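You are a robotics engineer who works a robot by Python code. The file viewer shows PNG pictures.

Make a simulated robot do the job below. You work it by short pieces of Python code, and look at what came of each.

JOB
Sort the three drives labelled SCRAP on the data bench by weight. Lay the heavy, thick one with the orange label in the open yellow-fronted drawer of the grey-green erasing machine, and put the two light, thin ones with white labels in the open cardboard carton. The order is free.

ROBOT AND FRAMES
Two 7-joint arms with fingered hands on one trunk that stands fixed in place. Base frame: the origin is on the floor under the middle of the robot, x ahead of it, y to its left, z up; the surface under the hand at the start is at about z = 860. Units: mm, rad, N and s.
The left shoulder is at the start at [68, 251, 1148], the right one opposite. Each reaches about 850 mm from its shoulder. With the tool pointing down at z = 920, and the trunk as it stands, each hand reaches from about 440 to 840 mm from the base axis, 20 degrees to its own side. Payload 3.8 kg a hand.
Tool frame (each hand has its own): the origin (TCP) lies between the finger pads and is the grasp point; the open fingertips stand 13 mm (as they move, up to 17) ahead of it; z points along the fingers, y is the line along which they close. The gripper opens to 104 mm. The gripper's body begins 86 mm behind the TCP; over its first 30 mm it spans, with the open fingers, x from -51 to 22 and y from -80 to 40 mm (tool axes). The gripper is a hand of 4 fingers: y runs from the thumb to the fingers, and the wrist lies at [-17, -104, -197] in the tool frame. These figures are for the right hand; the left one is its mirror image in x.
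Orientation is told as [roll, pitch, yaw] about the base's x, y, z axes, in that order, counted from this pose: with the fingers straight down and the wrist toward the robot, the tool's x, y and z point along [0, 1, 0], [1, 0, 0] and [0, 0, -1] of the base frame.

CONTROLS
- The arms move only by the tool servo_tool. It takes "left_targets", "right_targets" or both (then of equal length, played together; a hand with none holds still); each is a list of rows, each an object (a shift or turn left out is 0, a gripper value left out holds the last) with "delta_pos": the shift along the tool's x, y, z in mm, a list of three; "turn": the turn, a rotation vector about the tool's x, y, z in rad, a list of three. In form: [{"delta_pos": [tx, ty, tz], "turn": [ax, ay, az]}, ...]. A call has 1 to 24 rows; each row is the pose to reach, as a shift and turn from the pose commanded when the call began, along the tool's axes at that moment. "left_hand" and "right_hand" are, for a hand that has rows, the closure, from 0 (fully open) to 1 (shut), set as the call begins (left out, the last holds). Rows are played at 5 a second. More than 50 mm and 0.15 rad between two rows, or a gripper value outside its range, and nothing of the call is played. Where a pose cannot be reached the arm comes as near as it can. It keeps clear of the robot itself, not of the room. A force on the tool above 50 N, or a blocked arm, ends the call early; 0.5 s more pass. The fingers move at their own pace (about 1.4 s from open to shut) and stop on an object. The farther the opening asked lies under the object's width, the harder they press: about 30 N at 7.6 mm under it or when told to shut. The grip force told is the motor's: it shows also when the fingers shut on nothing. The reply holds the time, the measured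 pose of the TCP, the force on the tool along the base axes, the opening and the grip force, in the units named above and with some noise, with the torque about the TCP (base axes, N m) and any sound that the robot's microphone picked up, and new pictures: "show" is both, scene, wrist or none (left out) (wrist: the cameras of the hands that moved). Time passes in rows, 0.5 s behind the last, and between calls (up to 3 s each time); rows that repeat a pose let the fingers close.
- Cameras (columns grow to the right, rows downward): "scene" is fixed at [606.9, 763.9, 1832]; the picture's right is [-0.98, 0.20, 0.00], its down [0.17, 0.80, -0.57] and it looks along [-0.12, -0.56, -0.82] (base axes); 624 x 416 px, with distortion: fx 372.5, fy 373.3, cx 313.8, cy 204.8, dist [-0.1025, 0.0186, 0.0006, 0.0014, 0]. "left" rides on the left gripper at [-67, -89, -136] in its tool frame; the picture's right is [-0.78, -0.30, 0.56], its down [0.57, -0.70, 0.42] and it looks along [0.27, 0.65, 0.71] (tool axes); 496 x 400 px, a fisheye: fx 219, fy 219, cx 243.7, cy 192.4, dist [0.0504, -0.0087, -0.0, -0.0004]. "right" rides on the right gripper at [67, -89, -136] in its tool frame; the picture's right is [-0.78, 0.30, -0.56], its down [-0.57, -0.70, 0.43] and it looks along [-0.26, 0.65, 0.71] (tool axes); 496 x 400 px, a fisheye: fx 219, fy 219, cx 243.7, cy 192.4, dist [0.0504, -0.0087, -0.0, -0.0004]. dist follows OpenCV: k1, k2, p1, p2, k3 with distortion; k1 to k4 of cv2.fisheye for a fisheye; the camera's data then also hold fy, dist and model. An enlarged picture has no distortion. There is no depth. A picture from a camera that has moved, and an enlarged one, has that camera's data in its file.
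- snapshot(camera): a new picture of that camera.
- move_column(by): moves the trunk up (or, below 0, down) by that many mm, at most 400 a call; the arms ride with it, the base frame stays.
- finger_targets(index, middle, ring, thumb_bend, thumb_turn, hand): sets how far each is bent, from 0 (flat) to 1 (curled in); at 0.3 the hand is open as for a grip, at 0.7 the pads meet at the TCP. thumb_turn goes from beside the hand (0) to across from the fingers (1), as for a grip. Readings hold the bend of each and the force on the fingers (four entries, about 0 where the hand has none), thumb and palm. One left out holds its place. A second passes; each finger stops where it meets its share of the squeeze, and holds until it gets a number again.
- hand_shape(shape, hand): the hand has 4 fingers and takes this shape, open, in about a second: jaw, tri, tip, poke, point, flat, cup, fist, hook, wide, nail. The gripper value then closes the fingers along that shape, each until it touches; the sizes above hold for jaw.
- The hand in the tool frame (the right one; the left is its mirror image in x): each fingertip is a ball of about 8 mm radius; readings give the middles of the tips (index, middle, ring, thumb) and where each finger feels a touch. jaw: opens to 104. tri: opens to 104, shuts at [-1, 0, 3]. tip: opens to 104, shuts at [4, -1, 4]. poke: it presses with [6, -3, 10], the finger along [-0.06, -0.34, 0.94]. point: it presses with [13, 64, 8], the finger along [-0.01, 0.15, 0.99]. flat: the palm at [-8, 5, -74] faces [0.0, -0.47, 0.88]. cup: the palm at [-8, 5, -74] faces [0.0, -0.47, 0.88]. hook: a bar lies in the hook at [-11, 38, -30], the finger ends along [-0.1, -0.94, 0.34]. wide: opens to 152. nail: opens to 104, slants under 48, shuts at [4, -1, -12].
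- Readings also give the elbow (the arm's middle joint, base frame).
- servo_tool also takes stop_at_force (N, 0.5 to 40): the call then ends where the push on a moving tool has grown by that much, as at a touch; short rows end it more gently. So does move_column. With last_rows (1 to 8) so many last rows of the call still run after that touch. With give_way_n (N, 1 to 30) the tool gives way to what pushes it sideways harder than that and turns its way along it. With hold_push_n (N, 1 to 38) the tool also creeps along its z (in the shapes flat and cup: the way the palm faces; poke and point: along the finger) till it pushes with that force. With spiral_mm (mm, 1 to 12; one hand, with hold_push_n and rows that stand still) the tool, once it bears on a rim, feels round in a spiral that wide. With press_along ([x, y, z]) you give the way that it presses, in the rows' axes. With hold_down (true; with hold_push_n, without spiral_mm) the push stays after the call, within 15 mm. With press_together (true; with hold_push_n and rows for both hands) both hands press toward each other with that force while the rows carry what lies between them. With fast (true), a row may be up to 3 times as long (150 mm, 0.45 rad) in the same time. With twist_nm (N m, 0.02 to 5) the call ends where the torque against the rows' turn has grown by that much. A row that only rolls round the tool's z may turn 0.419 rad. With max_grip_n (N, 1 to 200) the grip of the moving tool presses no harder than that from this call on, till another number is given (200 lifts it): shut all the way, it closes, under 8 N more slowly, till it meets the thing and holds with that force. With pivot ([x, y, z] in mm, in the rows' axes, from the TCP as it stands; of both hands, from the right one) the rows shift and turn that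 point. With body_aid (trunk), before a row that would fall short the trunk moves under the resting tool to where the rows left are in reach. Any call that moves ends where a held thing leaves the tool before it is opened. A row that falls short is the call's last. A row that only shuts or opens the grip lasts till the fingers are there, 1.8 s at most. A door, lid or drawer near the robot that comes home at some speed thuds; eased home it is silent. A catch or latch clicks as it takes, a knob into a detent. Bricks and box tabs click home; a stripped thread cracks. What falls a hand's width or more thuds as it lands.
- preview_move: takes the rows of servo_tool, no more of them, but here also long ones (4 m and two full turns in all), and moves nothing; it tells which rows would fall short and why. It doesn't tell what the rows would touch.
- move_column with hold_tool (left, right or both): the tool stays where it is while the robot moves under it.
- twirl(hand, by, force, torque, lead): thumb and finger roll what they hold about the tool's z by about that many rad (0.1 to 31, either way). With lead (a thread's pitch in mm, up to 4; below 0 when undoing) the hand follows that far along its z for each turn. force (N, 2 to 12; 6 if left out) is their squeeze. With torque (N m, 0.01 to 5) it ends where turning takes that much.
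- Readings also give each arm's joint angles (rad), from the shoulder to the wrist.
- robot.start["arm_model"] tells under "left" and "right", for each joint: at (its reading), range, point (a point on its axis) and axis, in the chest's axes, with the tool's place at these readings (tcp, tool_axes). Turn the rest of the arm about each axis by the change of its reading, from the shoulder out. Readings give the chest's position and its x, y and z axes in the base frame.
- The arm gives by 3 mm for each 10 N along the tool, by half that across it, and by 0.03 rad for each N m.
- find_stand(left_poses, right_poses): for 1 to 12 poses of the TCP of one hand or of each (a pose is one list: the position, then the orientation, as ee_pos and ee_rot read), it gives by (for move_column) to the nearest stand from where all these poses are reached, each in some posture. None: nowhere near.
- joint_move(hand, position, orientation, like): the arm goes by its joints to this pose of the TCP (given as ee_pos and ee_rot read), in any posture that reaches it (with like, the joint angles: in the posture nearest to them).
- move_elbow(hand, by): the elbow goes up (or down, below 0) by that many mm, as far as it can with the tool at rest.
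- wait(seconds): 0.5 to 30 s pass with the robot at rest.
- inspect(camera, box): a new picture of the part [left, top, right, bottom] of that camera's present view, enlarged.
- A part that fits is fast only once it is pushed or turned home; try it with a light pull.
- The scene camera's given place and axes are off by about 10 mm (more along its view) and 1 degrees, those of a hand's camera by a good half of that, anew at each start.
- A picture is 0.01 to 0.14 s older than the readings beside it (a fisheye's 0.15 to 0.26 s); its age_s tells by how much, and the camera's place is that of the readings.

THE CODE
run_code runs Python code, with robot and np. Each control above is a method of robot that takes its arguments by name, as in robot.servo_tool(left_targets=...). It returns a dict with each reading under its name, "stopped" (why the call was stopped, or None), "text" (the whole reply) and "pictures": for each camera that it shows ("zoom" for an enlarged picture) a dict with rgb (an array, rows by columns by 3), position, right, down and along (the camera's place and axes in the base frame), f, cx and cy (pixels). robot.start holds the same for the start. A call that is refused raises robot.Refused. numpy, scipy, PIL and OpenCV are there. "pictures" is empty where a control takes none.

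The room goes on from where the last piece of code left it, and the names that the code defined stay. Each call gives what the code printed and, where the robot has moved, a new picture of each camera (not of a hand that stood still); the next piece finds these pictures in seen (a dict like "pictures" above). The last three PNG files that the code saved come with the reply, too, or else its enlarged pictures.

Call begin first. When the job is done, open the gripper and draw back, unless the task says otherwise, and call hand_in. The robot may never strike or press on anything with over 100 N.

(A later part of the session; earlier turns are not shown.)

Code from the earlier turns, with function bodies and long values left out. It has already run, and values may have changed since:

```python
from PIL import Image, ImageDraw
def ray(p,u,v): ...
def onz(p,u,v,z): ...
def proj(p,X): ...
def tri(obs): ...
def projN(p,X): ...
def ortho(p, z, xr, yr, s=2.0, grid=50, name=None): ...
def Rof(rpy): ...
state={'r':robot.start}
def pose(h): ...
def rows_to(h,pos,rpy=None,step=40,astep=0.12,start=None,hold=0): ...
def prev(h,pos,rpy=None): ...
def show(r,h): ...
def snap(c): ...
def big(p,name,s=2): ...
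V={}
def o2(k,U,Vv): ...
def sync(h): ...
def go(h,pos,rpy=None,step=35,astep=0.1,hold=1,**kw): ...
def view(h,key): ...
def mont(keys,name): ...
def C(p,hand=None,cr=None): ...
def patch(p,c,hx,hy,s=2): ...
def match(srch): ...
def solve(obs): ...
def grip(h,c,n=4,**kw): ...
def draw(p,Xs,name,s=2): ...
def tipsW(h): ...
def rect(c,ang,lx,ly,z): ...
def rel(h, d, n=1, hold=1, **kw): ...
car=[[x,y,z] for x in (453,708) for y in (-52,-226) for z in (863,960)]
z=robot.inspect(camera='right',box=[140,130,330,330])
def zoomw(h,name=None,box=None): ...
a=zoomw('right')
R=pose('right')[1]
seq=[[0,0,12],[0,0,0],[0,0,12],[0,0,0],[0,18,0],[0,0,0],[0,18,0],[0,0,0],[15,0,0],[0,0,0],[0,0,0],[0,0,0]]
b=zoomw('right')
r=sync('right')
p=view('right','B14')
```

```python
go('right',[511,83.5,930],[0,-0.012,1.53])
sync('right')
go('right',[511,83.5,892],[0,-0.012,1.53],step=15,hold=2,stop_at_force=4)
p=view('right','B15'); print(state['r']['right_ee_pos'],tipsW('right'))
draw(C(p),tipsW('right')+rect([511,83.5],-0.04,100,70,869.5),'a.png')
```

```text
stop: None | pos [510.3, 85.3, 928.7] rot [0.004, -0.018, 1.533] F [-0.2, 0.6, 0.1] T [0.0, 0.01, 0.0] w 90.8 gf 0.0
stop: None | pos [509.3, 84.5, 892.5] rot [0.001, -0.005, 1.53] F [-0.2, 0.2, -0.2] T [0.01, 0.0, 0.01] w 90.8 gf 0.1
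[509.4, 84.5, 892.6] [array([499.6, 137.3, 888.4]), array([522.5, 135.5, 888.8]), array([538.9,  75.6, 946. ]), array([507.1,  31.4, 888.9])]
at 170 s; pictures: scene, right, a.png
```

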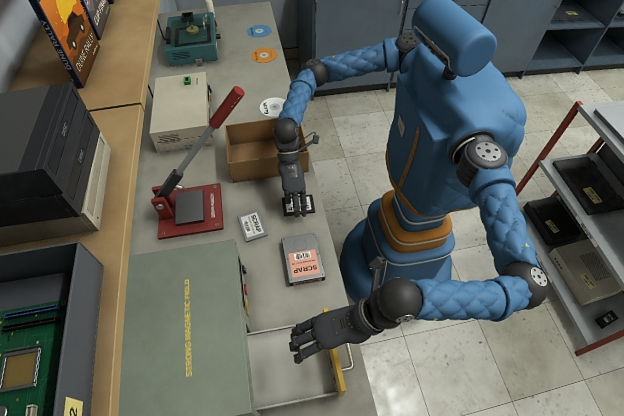

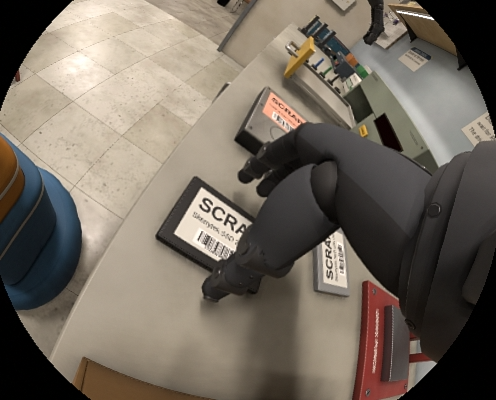

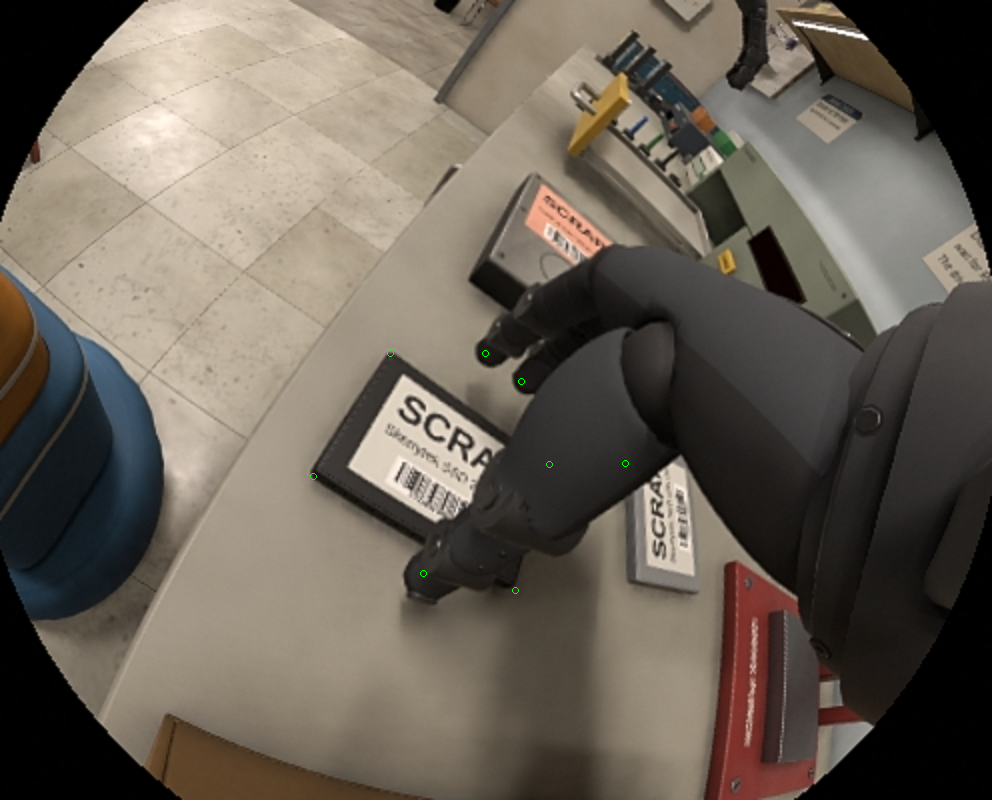

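```python
grip('right',0.22,n=3)
rel('right',[1.5,-0.5,-13],n=2,hold=0,stop_at_force=3)
r=rel('right',[0,0,-14],n=7,hold=0,stop_at_force=2.5)
print(tipsW('right'))
r=grip('right',0.7,n=8,max_grip_n=14,hold_push_n=6); print(r.get('right_touch'),tipsW('right'))
rel('right',[0,0,12],n=4,hold=1)
a=zoomw('right')
def shake(h):
    R=pose(h)[1]
    seq=[[0,0,12],[0,0,0],[0,0,12],[0,0,0],[0,15,0],[0,0,0],[0,15,0],[0,0,0],[-15,0,0],[0,0,0],[0,0,0],[0,0,0]]
    r=robot.servo_tool(**{h+'_targets':[{'delta_pos':(R.T@np.array(s,float)).tolist()} for s in seq]}); state['r']=r; show(r,h)
    r=robot.wait(seconds=4); state['r']=r; print(r[h+'_mean force'],r[h+'_width'],r[h+'_fingertips'],r[h+'_finger forces'],r.get(h+'_touch'))
shake('right')
b=zoomw('right'); Image.fromarray(np.hstack([a,b])).save('a.png')
```

```text
0.22 stop None w 81.0 gf 0.0 tips [[11.3, 47.9, 4.8], [-11.0, 48.2, 4.7], [-29.8, -7.4, -53.5], [-0.4, -49.1, 3.1]] ff [0.0, 0.1, 0.0, 0.1, 0.0, 0.1] F [-1.1, -0.3, -0.1] pos [509.3, 84.5, 892.6]
stop: None | pos [511.7, 83.2, 879.9] rot [0.003, -0.005, 1.53] F [0.2, 0.0, -0.2] T [0.0, -0.01, 0.03] w 81.0 gf 0.0
   ff [0.0, 0.0, 0.0, 0.0, 0.1, 0.1] touch None []
stop: stopped in row 6 (right hand): the force on the tool changed by as much as was asked; the commanded pose now lies on the row's line, as far along as the tool got | pos [511.0, 84.4, 872.6] rot [0.001, -0.005, 1.53] F [0.1, 0.2, 0.1] T [0.0, -0.03, -0.02] w 81.1 gf 0.0
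   ff [0.1, 0.0, 0.0, 0.0, 0.0, 0.0] touch None []
[array([501.7, 132.7, 868.1]), array([523.9, 132.1, 869.1]), array([540.5,  75.5, 926. ]), array([509.4,  35.3, 869.3])]
0.7 stop None w 64.3 gf 13.8 tips [[10.4, 39.4, 4.5], [-10.9, 39.2, 3.6], [-30.4, -5.1, -63.7], [0.3, -42.9, 2.7]] ff [7.4, 8.2, 0.0, 0.0, 16.7, 0.0] F [-0.5, 0.6, 5.6] pos [511.5, 84.3, 871.3]
[[10.5, 35.4, 5.1], [-10.6, 35.3, 5.7], None, [-0.4, -38.5, 5.1]] [array([502.7, 124.1, 867. ]), array([524. , 123. , 867.9]), array([541.7,  77.6, 934.9]), array([509.4,  41.5, 868.4])]
stop: None | pos [511.0, 85.1, 880.3] rot [0.001, -0.005, 1.53] F [0.3, -0.8, -1.0] T [-0.01, 0.0, 0.01] w 64.5 gf 14.0
   ff [6.9, 6.4, 0.0, 0.1, 13.3, 0.0] touch [[9.9, 34.6, 3.9], [-10.4, 33.9, 3.6], None, [0.5, -35.4, 3.2]] []
stop: None | pos [511.2, 84.7, 883.1] rot [0.0, -0.01, 1.532] F [0.2, 0.3, -0.3] T [0.05, 0.02, 0.02] w 64.5 gf 14.3
[0.09, -0.06, -0.83] 64.9 [[9.5, 40.4, 3.8], [-10.9, 39.2, 3.6], [-30.4, -5.1, -63.7], [0.2, -41.8, 3.2]] [6.9, 6.8, 0.0, 0.1, 13.6, 0.0] [[10.1, 33.6, 4.4], [-11.5, 34.3, 4.0], None, [0.7, -35.6, 3.1]]
at 184 s; pictures: scene, right, a.png
```

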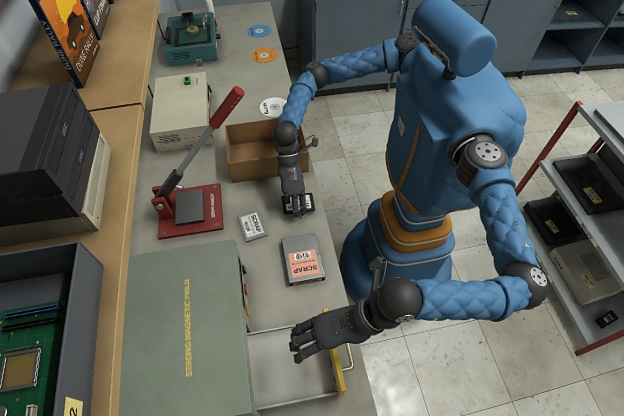

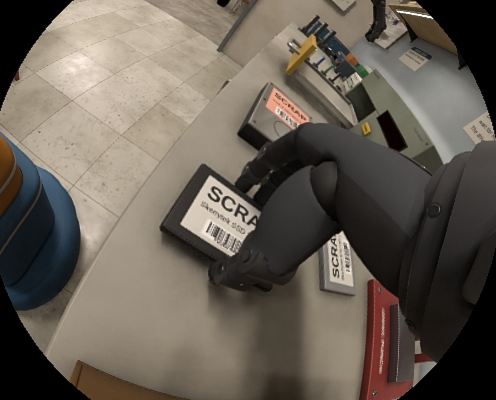

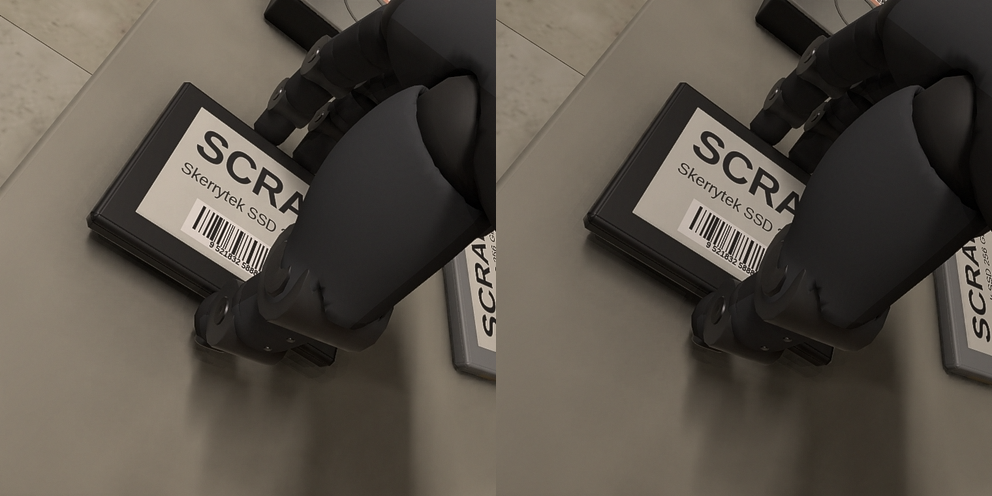

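```python
def chk(h):
    r=state['r']; print('   w',r[h+'_width'],'ff',r[h+'_finger forces'],'touch',r.get(h+'_touch'))
    assert not r['stopped'], r['stopped']
sync('right')
go('right',[515,75,895],[0,-0.012,0.75],astep=0.08); chk('right')
go('right',[535,45,895],[0,-0.012,0.0],astep=0.08); chk('right')
a=zoomw('right')
go('right',[535,45,995],None,step=10); chk('right')
go('right',[546,-162,995],None,step=12); chk('right')
p=view('right','B16'); print(state['r']['right_ee_pos'],state['r']['right_mean force'])
b=zoomw('right'); Image.fromarray(np.hstack([a,b])).save('a.png')
draw(C(p),car,'b.png')
```

```text
stop: None | pos [514.9, 75.6, 893.1] rot [0.0, -0.009, 0.747] F [-0.3, -0.2, 0.4] T [-0.02, 0.02, 0.02] w 64.9 gf 14.0
   w 64.9 ff [6.8, 6.6, 0.1, 0.0, 13.5, 0.0] touch [[9.9, 34.2, 4.5], [-11.1, 34.2, 4.3], None, [0.3, -36.8, 3.3]]
stop: None | pos [535.8, 44.4, 894.1] rot [-0.001, -0.011, 0.004] F [-0.2, 0.2, -1.7] T [-0.01, 0.0, -0.03] w 64.9 gf 14.3
   w 64.9 ff [6.8, 6.7, 0.1, 0.0, 13.6, 0.1] touch [[9.6, 34.1, 4.1], [-10.2, 34.0, 3.2], None, [-0.4, -36.0, 2.6]]
stop: None | pos [534.5, 43.4, 994.0] rot [-0.004, -0.011, 0.006] F [0.1, 0.2, -1.1] T [0.0, 0.0, 0.0] w 64.9 gf 14.2
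   w 64.9 ff [6.6, 6.9, 0.1, 0.0, 13.7, 0.0] touch [[9.7, 34.1, 3.8], [-11.3, 34.3, 4.2], None, [0.1, -35.2, 2.6]]
stop: None | pos [547.1, -162.0, 993.0] rot [-0.006, -0.011, 0.0] F [1.2, -0.8, -0.1] T [0.01, 0.0, -0.03] w 65.1 gf 14.2
   w 65.1 ff [6.7, 7.2, 0.1, 0.0, 13.7, 0.0] touch [[9.7, 35.5, 3.8], [-11.4, 33.7, 4.8], None, [-0.4, -36.0, 3.1]]
[547.2, -161.9, 993.1] [-0.21, 0.28, -1.1]
at 197 s; pictures: scene, right, a.png, b.png
```

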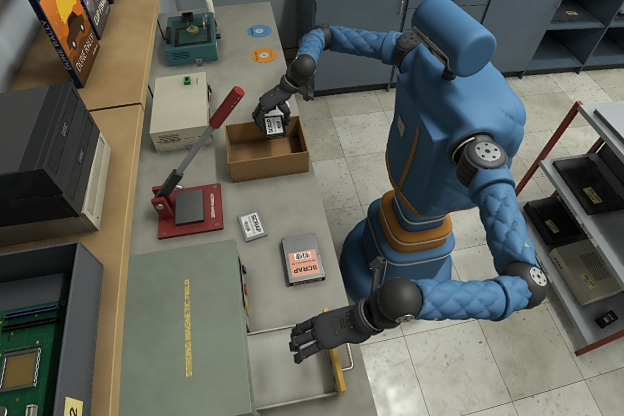

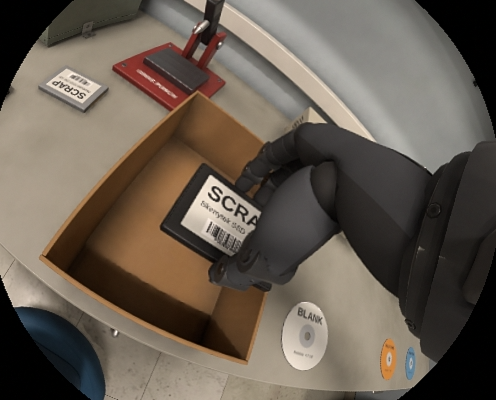

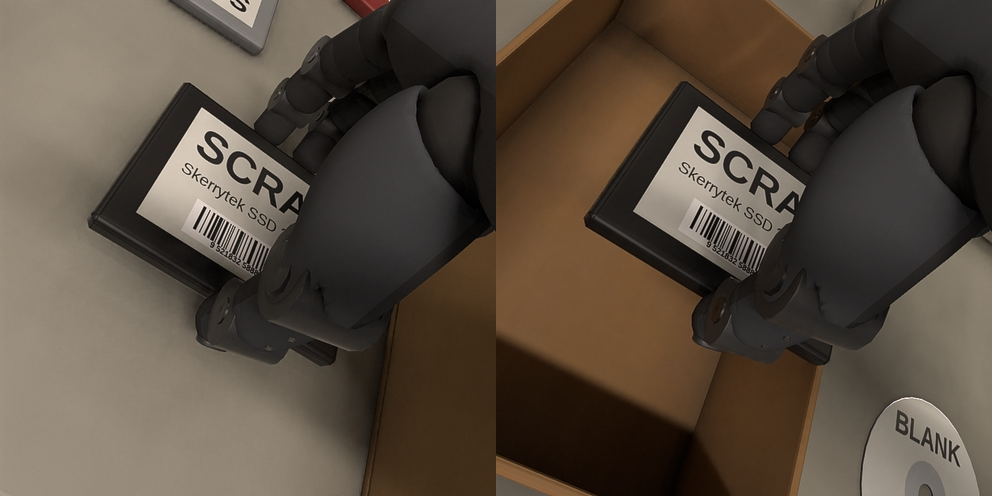

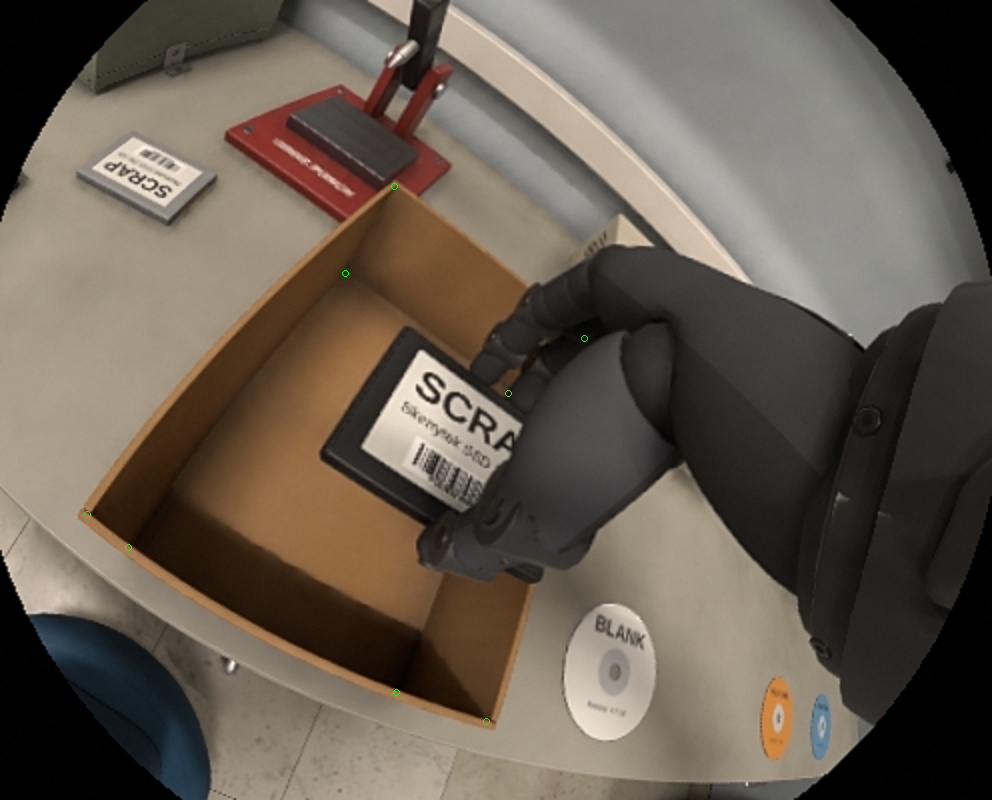

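```python
go('right',[545,-162,890],None,step=10,stop_at_force=3); chk('right')
r=rel('right',[0,0,-20],n=10,hold=0,stop_at_force=2.5)
r=sync('right'); print(r['right_ee_pos'],r['right_mean force'])
z=robot.inspect(camera='scene',box=[205,80,345,200]); Image.fromarray(z['pictures']['zoom']['rgb']).save('b.png')
```

```text
stop: None | pos [545.3, -162.9, 887.6] rot [-0.006, -0.011, -0.002] F [-0.5, -0.1, -1.1] T [0.0, 0.0, -0.03] w 64.8 gf 13.8
   w 64.8 ff [6.5, 6.7, 0.0, 0.0, 13.4, 0.0] touch [[9.5, 34.4, 3.4], [-10.6, 33.4, 4.6], None, [-0.2, -35.6, 2.9]]
stop: stopped in row 8 (right hand): the force on the tool changed by as much as was asked; the commanded pose now lies on the row's line, as far along as the tool got | pos [546.0, -162.5, 876.9] rot [-0.006, -0.009, 0.0] F [0.0, -0.6, 0.9] T [0.02, 0.05, 0.0] w 65.1 gf 14.3
   ff [6.7, 6.9, 0.0, 0.0, 14.3, 0.0] touch [[10.5, 34.0, 4.3], [-11.7, 34.2, 3.2], None, [0.2, -36.1, 4.2]] []
[545.9, -162.5, 876.9] [0.01, -0.42, 0.5]
at 205 s; pictures: scene, right, b.png
```

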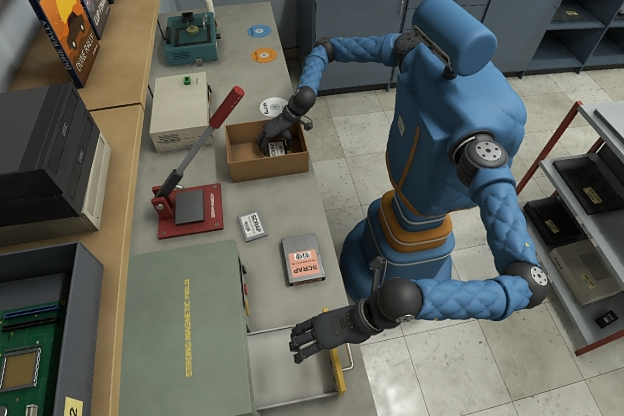

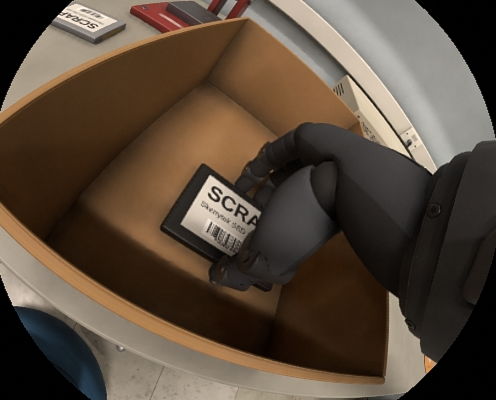

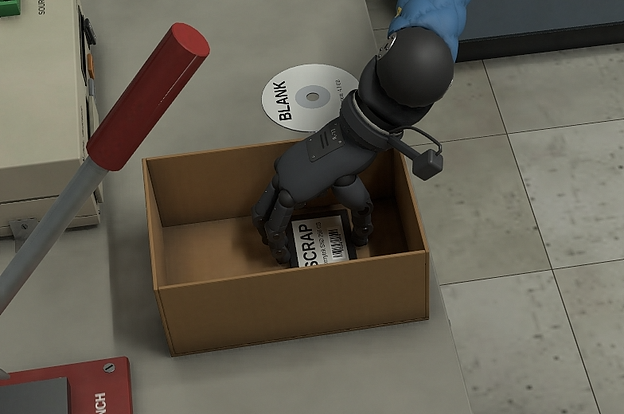

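```python
grip('right',0.2,n=5)
sync('right')
go('right',[547,-160,1000],None,step=15,stop_at_force=5)
p=view('right','B17'); big(p,'a.png')
go('right',[540,60,1000],[0,-0.012,0.1],step=30)
go('right',[590,110,940],[0,-0.012,0.17],step=25)
p=view('right','B18'); ortho(C(p),869.5,(570,750),(40,230),s=3,grid=20,name='b.png')
```

```text
0.2 stop None w 83.9 gf 0.0 tips [[10.7, 48.9, 3.7], [-10.5, 48.9, 3.8], [-30.5, -7.1, -54.3], [0.3, -51.6, 2.9]] ff [0.0, 0.0, 0.0, 0.0, 0.0, 0.0] F [0.0, 0.4, 0.1] pos [545.9, -162.6, 876.6]
stop: None | pos [545.4, -159.5, 999.1] rot [-0.006, -0.011, -0.002] F [0.6, -0.6, 0.1] T [0.0, -0.02, 0.05] w 83.9 gf 0.0
stop: None | pos [539.3, 57.7, 999.8] rot [0.001, -0.012, 0.103] F [-0.2, -0.2, -0.5] T [0.01, 0.02, 0.01] w 83.9 gf 0.1
stop: None | pos [590.2, 109.4, 940.8] rot [0.003, -0.015, 0.173] F [-0.3, 0.7, -0.3] T [-0.02, 0.02, -0.04] w 83.9 gf 0.1
at 219 s; pictures: scene, right, a.png, b.png
```

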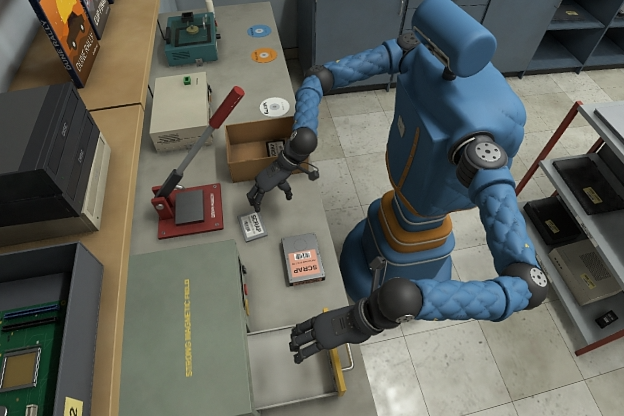

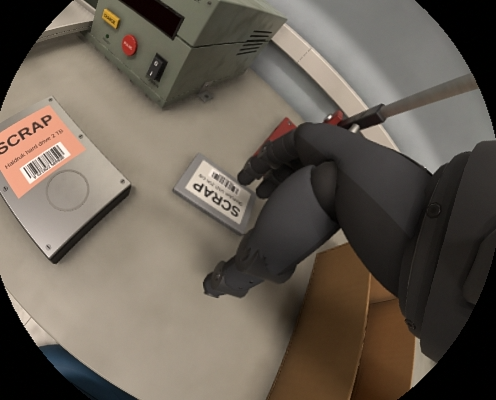

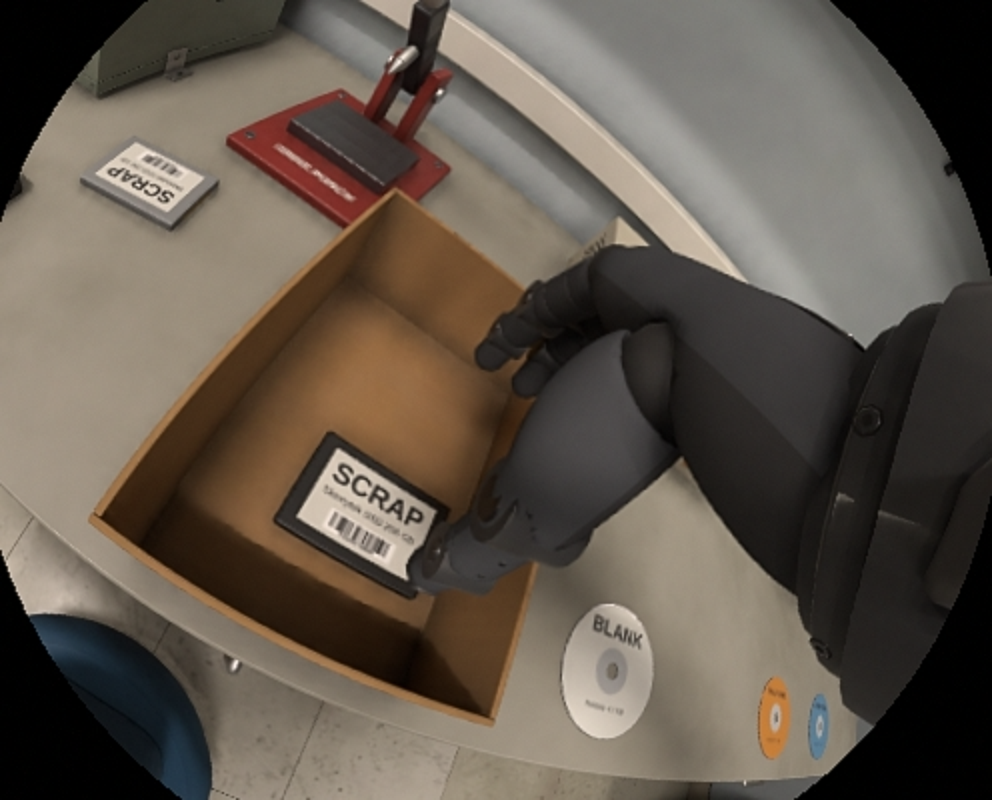

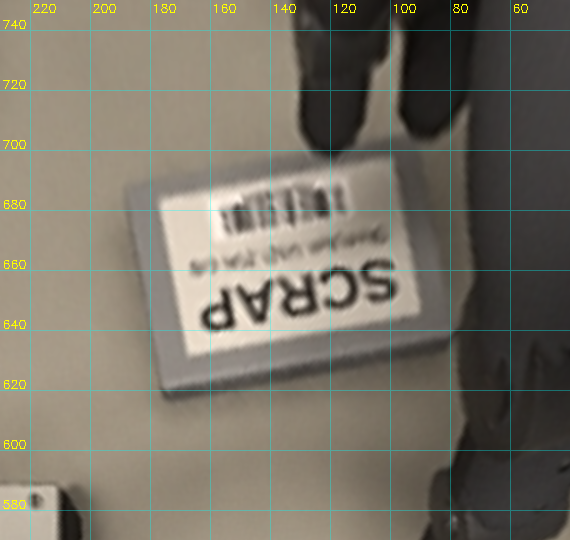

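```python
grip('right',0.15,n=3)
go('right',[663,133.5,920],[0,-0.012,0.17],step=20,stop_at_force=5)
sync('right')
go('right',[663,133.5,892],[0,-0.012,0.17],step=15,hold=2,stop_at_force=4)
p=view('right','B19'); print(state['r']['right_ee_pos'],tipsW('right'))
draw(C(p),tipsW('right')+rect([663,133.5],0.17,70,100,869.5),'a.png')
```

```text
0.15 stop None w 88.5 gf 0.0 tips [[11.5, 51.9, 3.8], [-11.0, 52.1, 4.1], [-30.5, -7.1, -54.3], [0.2, -53.1, 3.2]] ff [0.1, 0.0, 0.0, 0.1, 0.0, 0.1] F [0.5, 1.3, -0.4] pos [590.2, 109.7, 940.7]
stop: None | pos [660.7, 133.0, 923.4] rot [0.003, -0.015, 0.173] F [-0.1, -0.4, 0.3] T [-0.02, 0.01, 0.04] w 88.5 gf 0.0
stop: None | pos [663.1, 134.8, 892.0] rot [0.003, -0.014, 0.173] F [0.2, -0.3, 0.7] T [0.05, -0.03, 0.01] w 88.5 gf 0.1
[663.1, 134.9, 892.3] [array([712.3, 155.2, 889.3]), array([716.4, 133.1, 888.9]), array([660.6, 103.3, 946.4]), array([610.8, 126. , 888.4])]
at 227 s; pictures: scene, right, a.png
```

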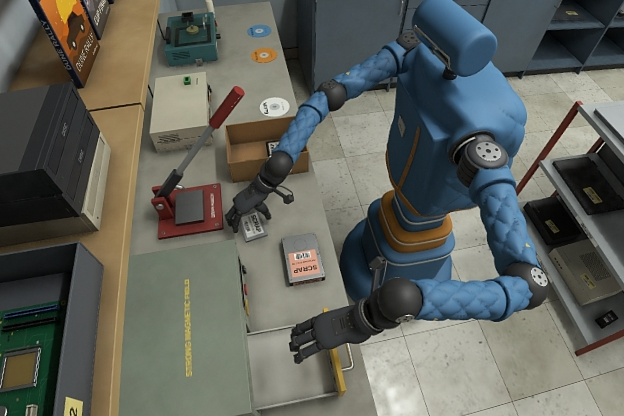

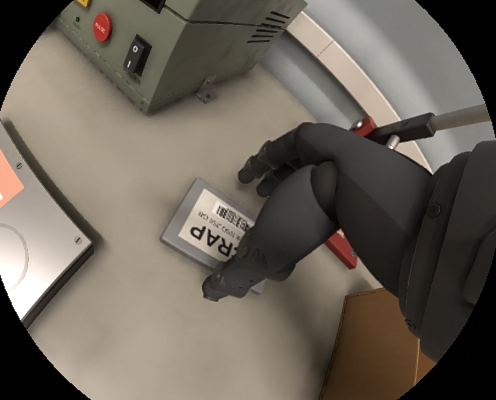

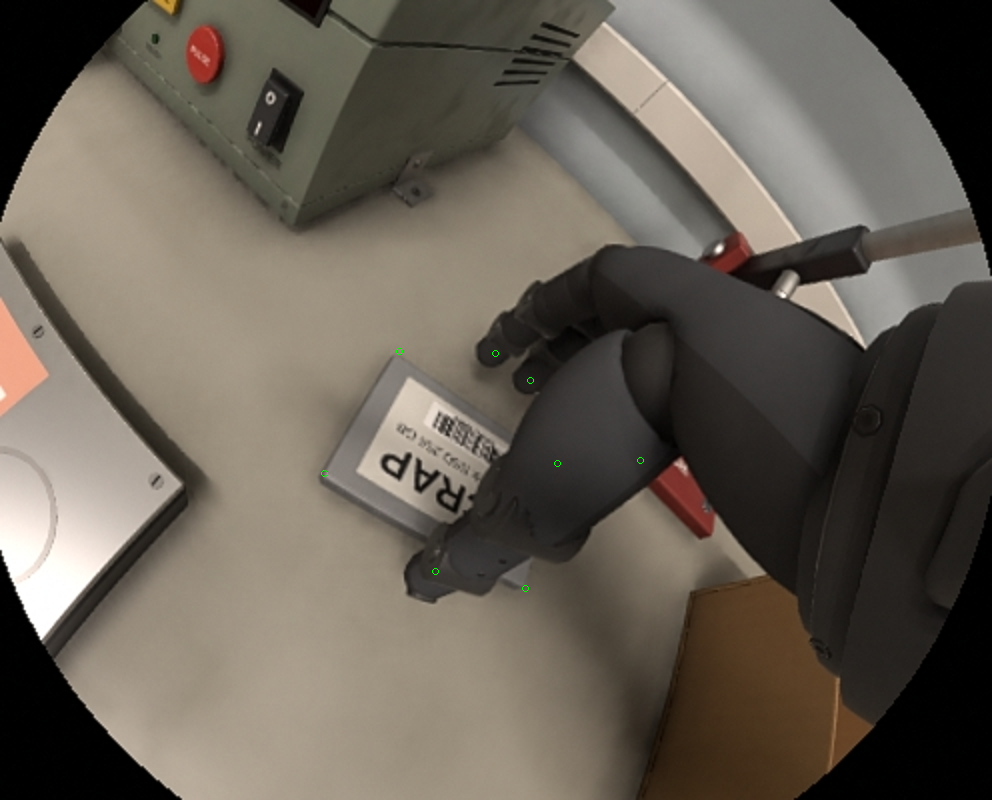

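```python
grip('right',0.22,n=3)
rel('right',[-0.5,-1.3,-13],n=2,hold=0,stop_at_force=3)
r=rel('right',[0,0,-14],n=7,hold=0,stop_at_force=2.5)
print(tipsW('right'))
assert 868<r['right_ee_pos'][2]<875
r=grip('right',0.7,n=8,max_grip_n=14,hold_push_n=6); print(r.get('right_touch'),tipsW('right'))
rel('right',[0,0,12],n=4,hold=1)
a=zoomw('right')
shake('right')
b=zoomw('right'); Image.fromarray(np.hstack([a,b])).save('a.png')
```

```text
0.22 stop None w 81.6 gf 0.0 tips [[11.5, 48.4, 3.1], [-10.5, 47.8, 4.0], [-30.5, -7.1, -54.3], [0.7, -48.8, 3.3]] ff [0.0, 0.0, 0.1, 0.0, 0.0, 0.1] F [-0.2, 0.0, 0.0] pos [663.1, 134.8, 892.2]
stop: None | pos [660.7, 134.5, 878.4] rot [0.003, -0.013, 0.172] F [-0.6, 0.0, -0.8] T [0.04, -0.01, 0.0] w 81.6 gf 0.2
   ff [0.0, 0.0, 0.1, 0.0, 0.0, 0.1] touch None []
stop: stopped in row 5 (right hand): the force on the tool changed by as much as was asked; the commanded pose now lies on the row's line, as far along as the tool got | pos [662.2, 134.0, 872.1] rot [0.004, -0.014, 0.172] F [-0.3, 0.2, -0.1] T [0.0, -0.01, 0.03] w 81.6 gf 0.1
   ff [0.0, 0.1, 0.0, 0.0, 0.1, 0.0] touch None []
[array([708. , 153.6, 869.7]), array([712.8, 131. , 868.9]), array([659.7, 102.4, 926.2]), array([612.7, 125.2, 868.2])]
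0.7 stop None w 65.2 gf 13.7 tips [[9.3, 37.4, 5.4], [-10.5, 37.9, 3.7], [-30.7, -5.7, -64.3], [-0.9, -43.8, 3.3]] ff [5.9, 7.7, 0.0, 0.0, 15.8, 0.1] F [-2.2, -0.5, 4.6] pos [663.4, 134.0, 872.3]
[[10.0, 32.0, 5.2], [-11.4, 32.5, 5.2], None, [-0.5, -40.3, 5.1]] [array([698.7, 149.6, 867.3]), array([702.6, 130.2, 868.9]), array([662.4, 102.5, 936.4]), array([620.4, 125.6, 868.6])]
stop: None | pos [662.2, 133.8, 882.0] rot [0.004, -0.015, 0.174] F [-0.5, 0.5, -0.7] T [0.02, 0.02, 0.01] w 65.1 gf 13.8
   ff [6.5, 6.6, 0.0, 0.1, 13.2, 0.0] touch [[10.9, 33.4, 4.0], [-10.6, 32.5, 4.3], None, [-0.1, -38.6, 2.5]] []
stop: None | pos [662.3, 133.4, 882.3] rot [0.006, -0.011, 0.174] F [0.3, 0.3, -1.5] T [0.02, 0.01, 0.02] w 65.1 gf 14.3
[-0.07, -0.07, -0.88] 65.1 [[10.5, 37.4, 5.0], [-11.1, 38.6, 4.4], [-30.7, -5.7, -64.3], [0.0, -42.9, 2.5]] [6.9, 6.7, 0.1, 0.1, 13.4, 0.0] [[10.0, 33.0, 3.7], [-11.4, 32.9, 4.0], None, [0.9, -36.4, 3.0]]
at 241 s; pictures: scene, right, a.png
```

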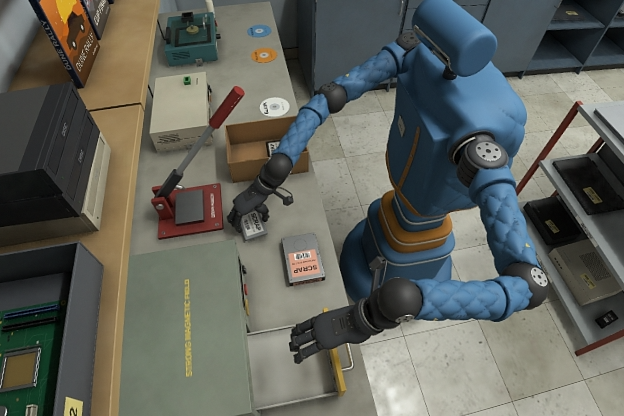

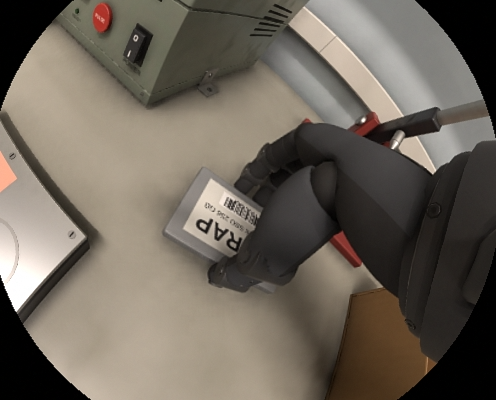

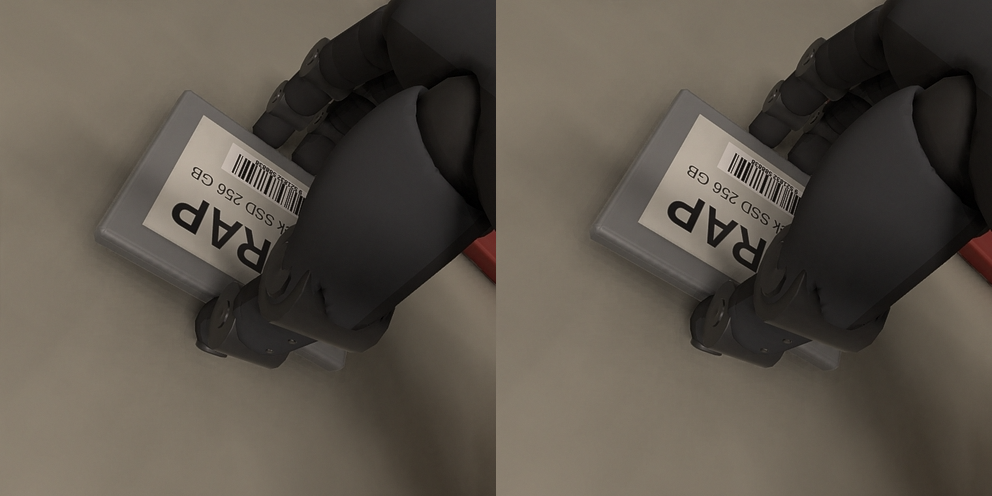

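```python
sync('right')
go('right',[650,125,895],None,step=15,hold=0); chk('right')
go('right',[550,50,895],[0,-0.012,0.0],step=15); chk('right')
go('right',[550,50,995],None,step=10); chk('right')
go('right',[560,-112,995],None,step=12,hold=0); chk('right')
go('right',[637,-112,995],None,step=12); chk('right')
p=view('right','B20'); print(state['r']['right_ee_pos'],state['r']['right_mean force'])
draw(C(p),car,'b.png')
ortho(C(V['B17']),874,(440,720),(-240,-40),s=2.5,grid=20,name='a.png')
```

```text
stop: None | pos [650.0, 126.3, 894.0] rot [0.003, -0.014, 0.175] F [-0.3, 0.0, -1.0] T [0.01, 0.01, 0.03] w 65.1 gf 14.2
   w 65.1 ff [6.8, 6.5, 0.0, 0.0, 13.6, 0.1] touch [[9.7, 32.7, 3.7], [-10.4, 32.6, 3.8], None, [-0.3, -36.7, 3.1]]
stop: None | pos [548.8, 48.4, 894.5] rot [-0.003, -0.01, -0.006] F [-0.6, 0.1, -1.7] T [-0.02, 0.04, 0.02] w 65.1 gf 13.9
   w 65.1 ff [6.7, 6.6, 0.0, 0.1, 13.4, 0.0] touch [[10.2, 33.5, 4.7], [-11.4, 32.9, 4.2], None, [-0.3, -36.7, 2.6]]
stop: None | pos [551.4, 50.4, 994.7] rot [-0.003, -0.01, -0.006] F [-0.9, -0.3, -0.4] T [-0.02, -0.02, -0.01] w 65.1 gf 14.2
   w 65.1 ff [6.8, 6.5, 0.0, 0.0, 13.4, 0.0] touch [[9.5, 33.0, 3.9], [-11.4, 32.7, 4.4], None, [0.3, -37.4, 3.0]]
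stop: None | pos [560.2, -111.9, 995.2] rot [-0.001, -0.01, -0.006] F [-0.1, 0.6, -0.8] T [0.0, -0.04, -0.04] w 63.2 gf 14.1
   w 63.2 ff [6.6, 6.6, 0.1, 0.1, 13.3, 0.0] touch [[10.0, 33.1, 4.1], [-11.1, 33.2, 3.8], None, [0.2, -36.3, 3.0]]
stop: None | pos [636.5, -112.3, 997.0] rot [-0.003, -0.01, -0.006] F [0.4, -0.3, -0.6] T [0.02, -0.01, -0.04] w 63.7 gf 13.9
   w 63.7 ff [6.2, 7.1, 0.1, 0.1, 13.2, 0.0] touch [[9.5, 32.6, 3.8], [-10.9, 34.2, 4.4], None, [-0.9, -37.8, 3.8]]
[636.5, -112.5, 996.7] [0.1, -0.12, -1.07]
at 254 s; pictures: scene, right, b.png, a.png
```

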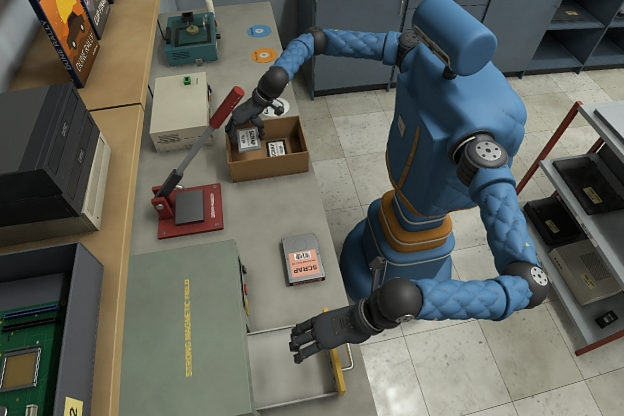

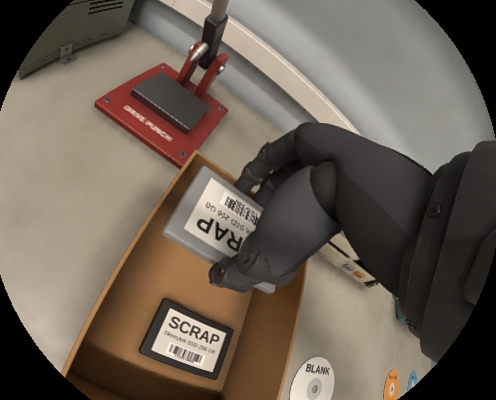

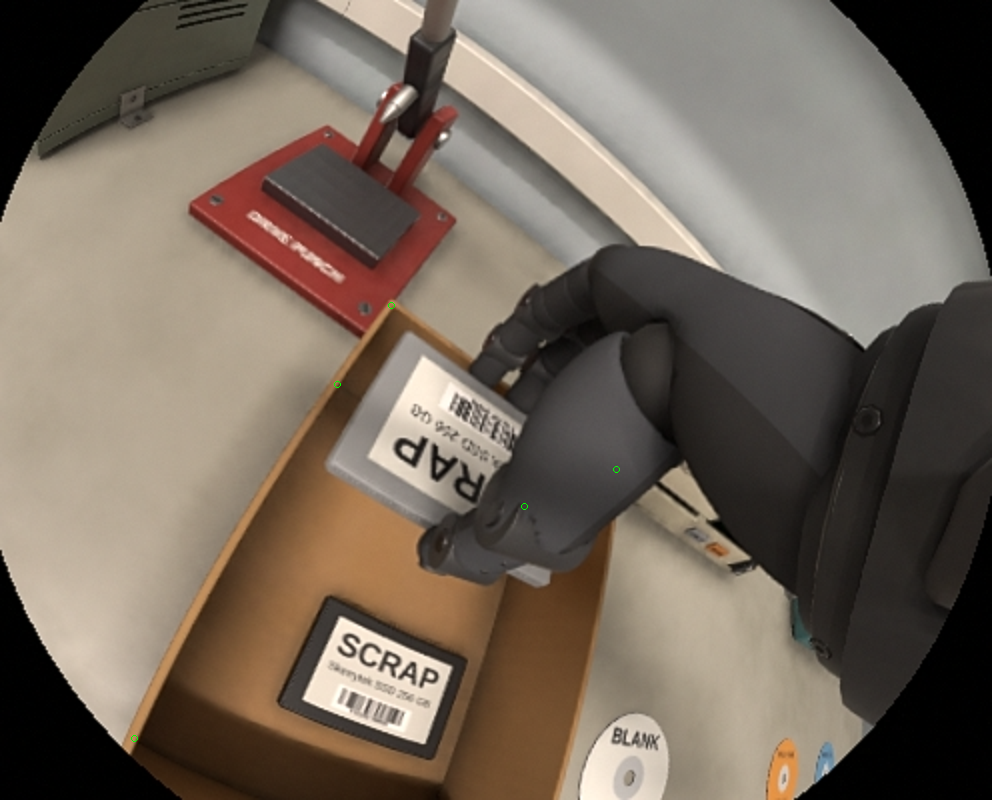

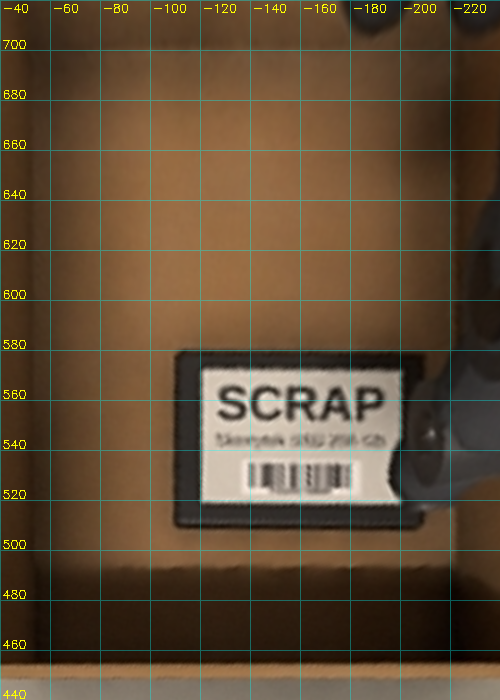

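```python
go('right',[639,-113,890],None,step=10,stop_at_force=3); chk('right')
r=rel('right',[0,0,-20],n=10,hold=0,stop_at_force=2.5)
r=sync('right'); print(r['right_ee_pos'],r['right_mean force'])
```

```text
stop: None | pos [638.5, -113.4, 889.8] rot [-0.003, -0.012, -0.006] F [0.8, -0.3, -1.8] T [-0.05, -0.01, -0.01] w 64.1 gf 14.2
   w 64.1 ff [6.0, 7.4, 0.0, 0.0, 13.4, 0.0] touch [[10.4, 33.3, 4.4], [-10.9, 32.9, 4.6], None, [0.2, -37.0, 2.5]]
stop: stopped in row 8 (right hand): the force on the tool changed by as much as was asked; the commanded pose now lies on the row's line, as far along as the tool got | pos [638.4, -113.1, 877.2] rot [-0.003, -0.01, -0.006] F [-0.3, 0.9, -1.0] T [0.02, 0.03, 0.0] w 64.1 gf 13.9
   ff [6.1, 7.2, 0.0, 0.1, 13.6, 0.0] touch [[9.8, 32.4, 4.4], [-11.2, 32.5, 3.9], None, [0.2, -37.2, 3.3]] []
[638.5, -113.2, 877.2] [0.01, -0.03, -0.98]
at 262 s; pictures: scene, right
```

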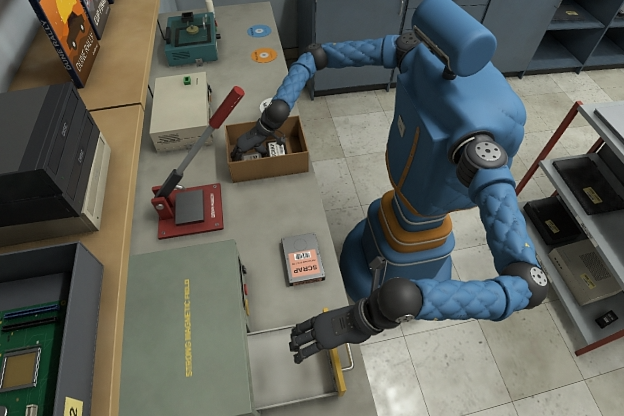

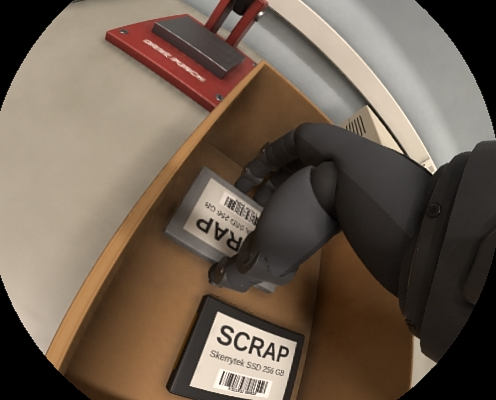

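```python
rel('right',[0,0,-0.8],n=1,hold=1)
grip('right',0.26,n=5)
rel('right',[0,0,20],n=4,hold=0,stop_at_force=3)
sync('right')
go('right',[625,-118,1000],None,step=15,stop_at_force=5)
go('right',[560,-170,1060],[0,0,0],step=25)
p=view('right','B21'); big(p,'a.png')
go('left',[520,420,1050],[0,0,0],step=30)
go('left',[510,340,980],[0,0,0],step=30)
p=view('left','A7'); ortho(C(p),886,(460,620),(180,380),s=3,grid=20,name='b.png')
```

```text
stop: None | pos [638.5, -113.1, 876.9] rot [-0.001, -0.01, -0.006] F [0.2, -0.2, 0.0] T [0.0, 0.08, 0.04] w 64.1 gf 13.8
   ff [6.1, 7.4, 0.0, 0.0, 14.7, 0.0] touch [[9.4, 33.6, 3.6], [-11.4, 33.2, 3.1], None, [-0.3, -37.7, 3.8]] []
0.26 stop None w 77.0 gf 0.1 tips [[10.5, 45.0, 4.2], [-11.0, 46.6, 3.9], [-30.6, -6.8, -54.3], [-0.4, -48.1, 3.3]] ff [0.0, 1.6, 0.1, 0.1, 0.0, 0.1] F [-1.0, 0.1, 1.5] pos [638.4, -112.9, 876.7]
stop: None | pos [638.2, -112.8, 896.6] rot [-0.004, -0.011, -0.006] F [-0.1, -0.3, 0.2] T [0.01, -0.01, -0.01] w 76.2 gf 0.0
   ff [0.0, 0.3, 0.0, 0.0, 0.0, 0.1] touch [None, [-10.1, 70.0, -37.5], None, None] []
stop: None | pos [624.2, -118.6, 1000.0] rot [-0.004, -0.009, -0.006] F [-0.2, -0.4, -0.4] T [0.01, -0.02, -0.01] w 76.2 gf 0.1
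stop: None | pos [561.1, -171.5, 1060.1] rot [0.0, 0.001, 0.003] F [-0.1, 0.8, 0.0] T [-0.03, 0.0, -0.01] w 76.2 gf 0.1
stop: None | pos [523.3, 417.9, 1049.8] rot [-0.004, 0.0, 0.003] F [-0.7, 0.4, 0.4] T [0.03, -0.02, -0.05] w 128.9 gf 0.0
stop: None | pos [513.5, 336.7, 979.5] rot [-0.001, -0.002, 0.001] F [0.5, 0.2, -0.2] T [0.02, 0.01, 0.0] w 128.9 gf 0.1
at 278 s; pictures: scene, right, left, a.png, b.png
```

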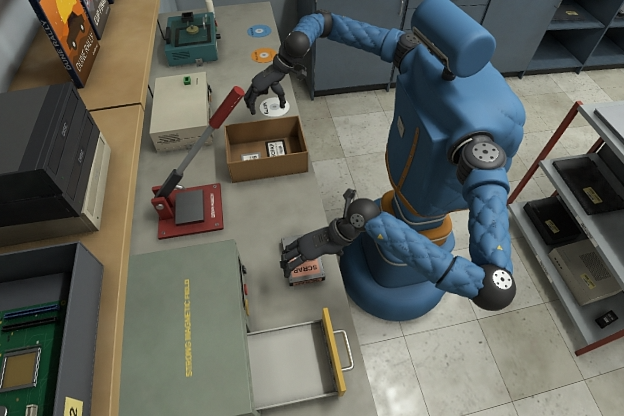

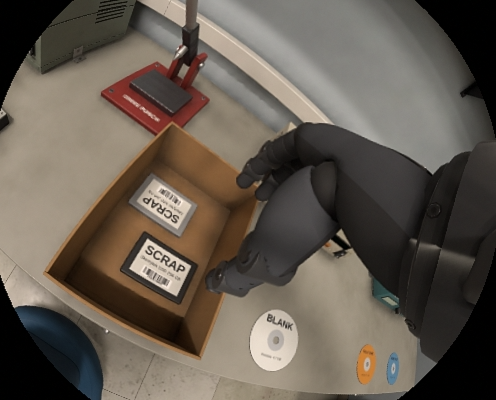

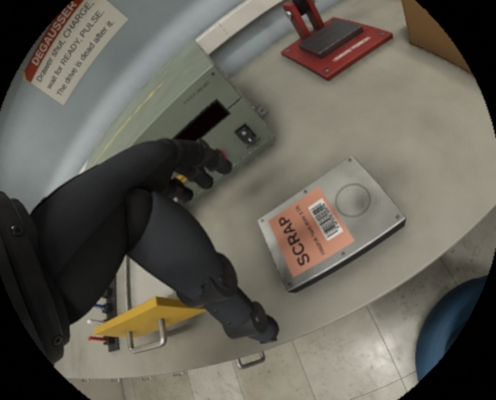

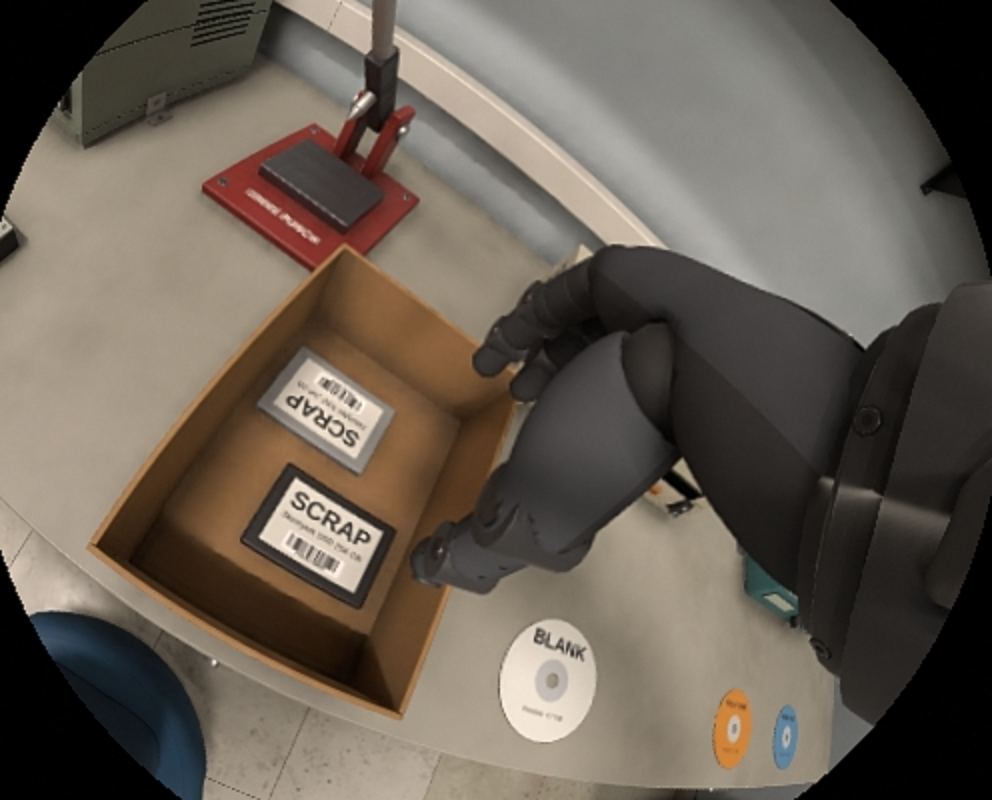

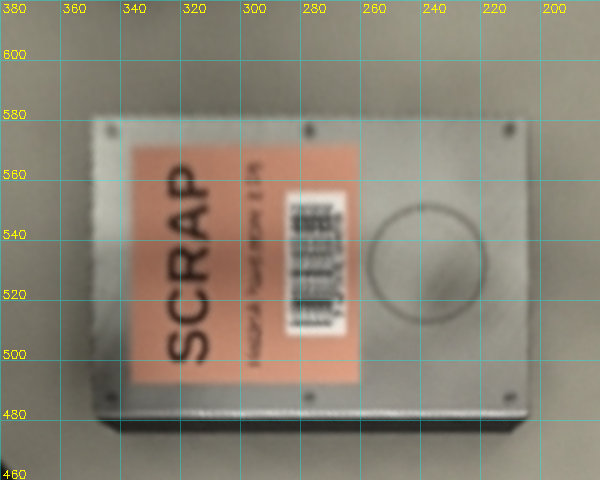

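```python
grip('left',0.17,n=3)
go('left',[529.5,277.7,950],[0,-0.01,0],step=20)
sync('left')
go('left',[529.5,277.7,905],[0,-0.01,0],step=15,hold=2,stop_at_force=4)
p=view('left','A8'); print(state['r']['left_ee_pos'],tipsW('left'))
draw(C(p),tipsW('left')+rect([529.5,277.7],0,101.6,147,889.5),'a.png')
```

```text
0.17 stop None w 125.9 gf 0.1 tips [[-13.9, 70.5, -4.1], [11.3, 71.0, -3.5], [35.8, 70.1, -6.0], [0.0, -70.9, -3.6]] ff [0.0, 0.1, 0.1, 0.0, 0.0, 0.0] F [0.7, -0.4, 0.3] pos [513.7, 336.8, 979.4]
stop: None | pos [533.4, 276.5, 949.9] rot [-0.006, -0.004, 0.002] F [-0.1, -1.2, -0.2] T [-0.01, -0.02, 0.02] w 125.8 gf 0.1
stop: None | pos [530.0, 277.5, 904.6] rot [0.003, -0.017, 0.002] F [0.6, 0.5, -1.0] T [-0.02, 0.01, 0.01] w 125.8 gf 0.1
[530.1, 277.4, 904.7] [array([600.5, 263.6, 910. ]), array([601. , 288.8, 909.4]), array([600. , 313.3, 912. ]), array([459.1, 277.2, 907.1])]
at 285 s; pictures: scene, left, a.png
```

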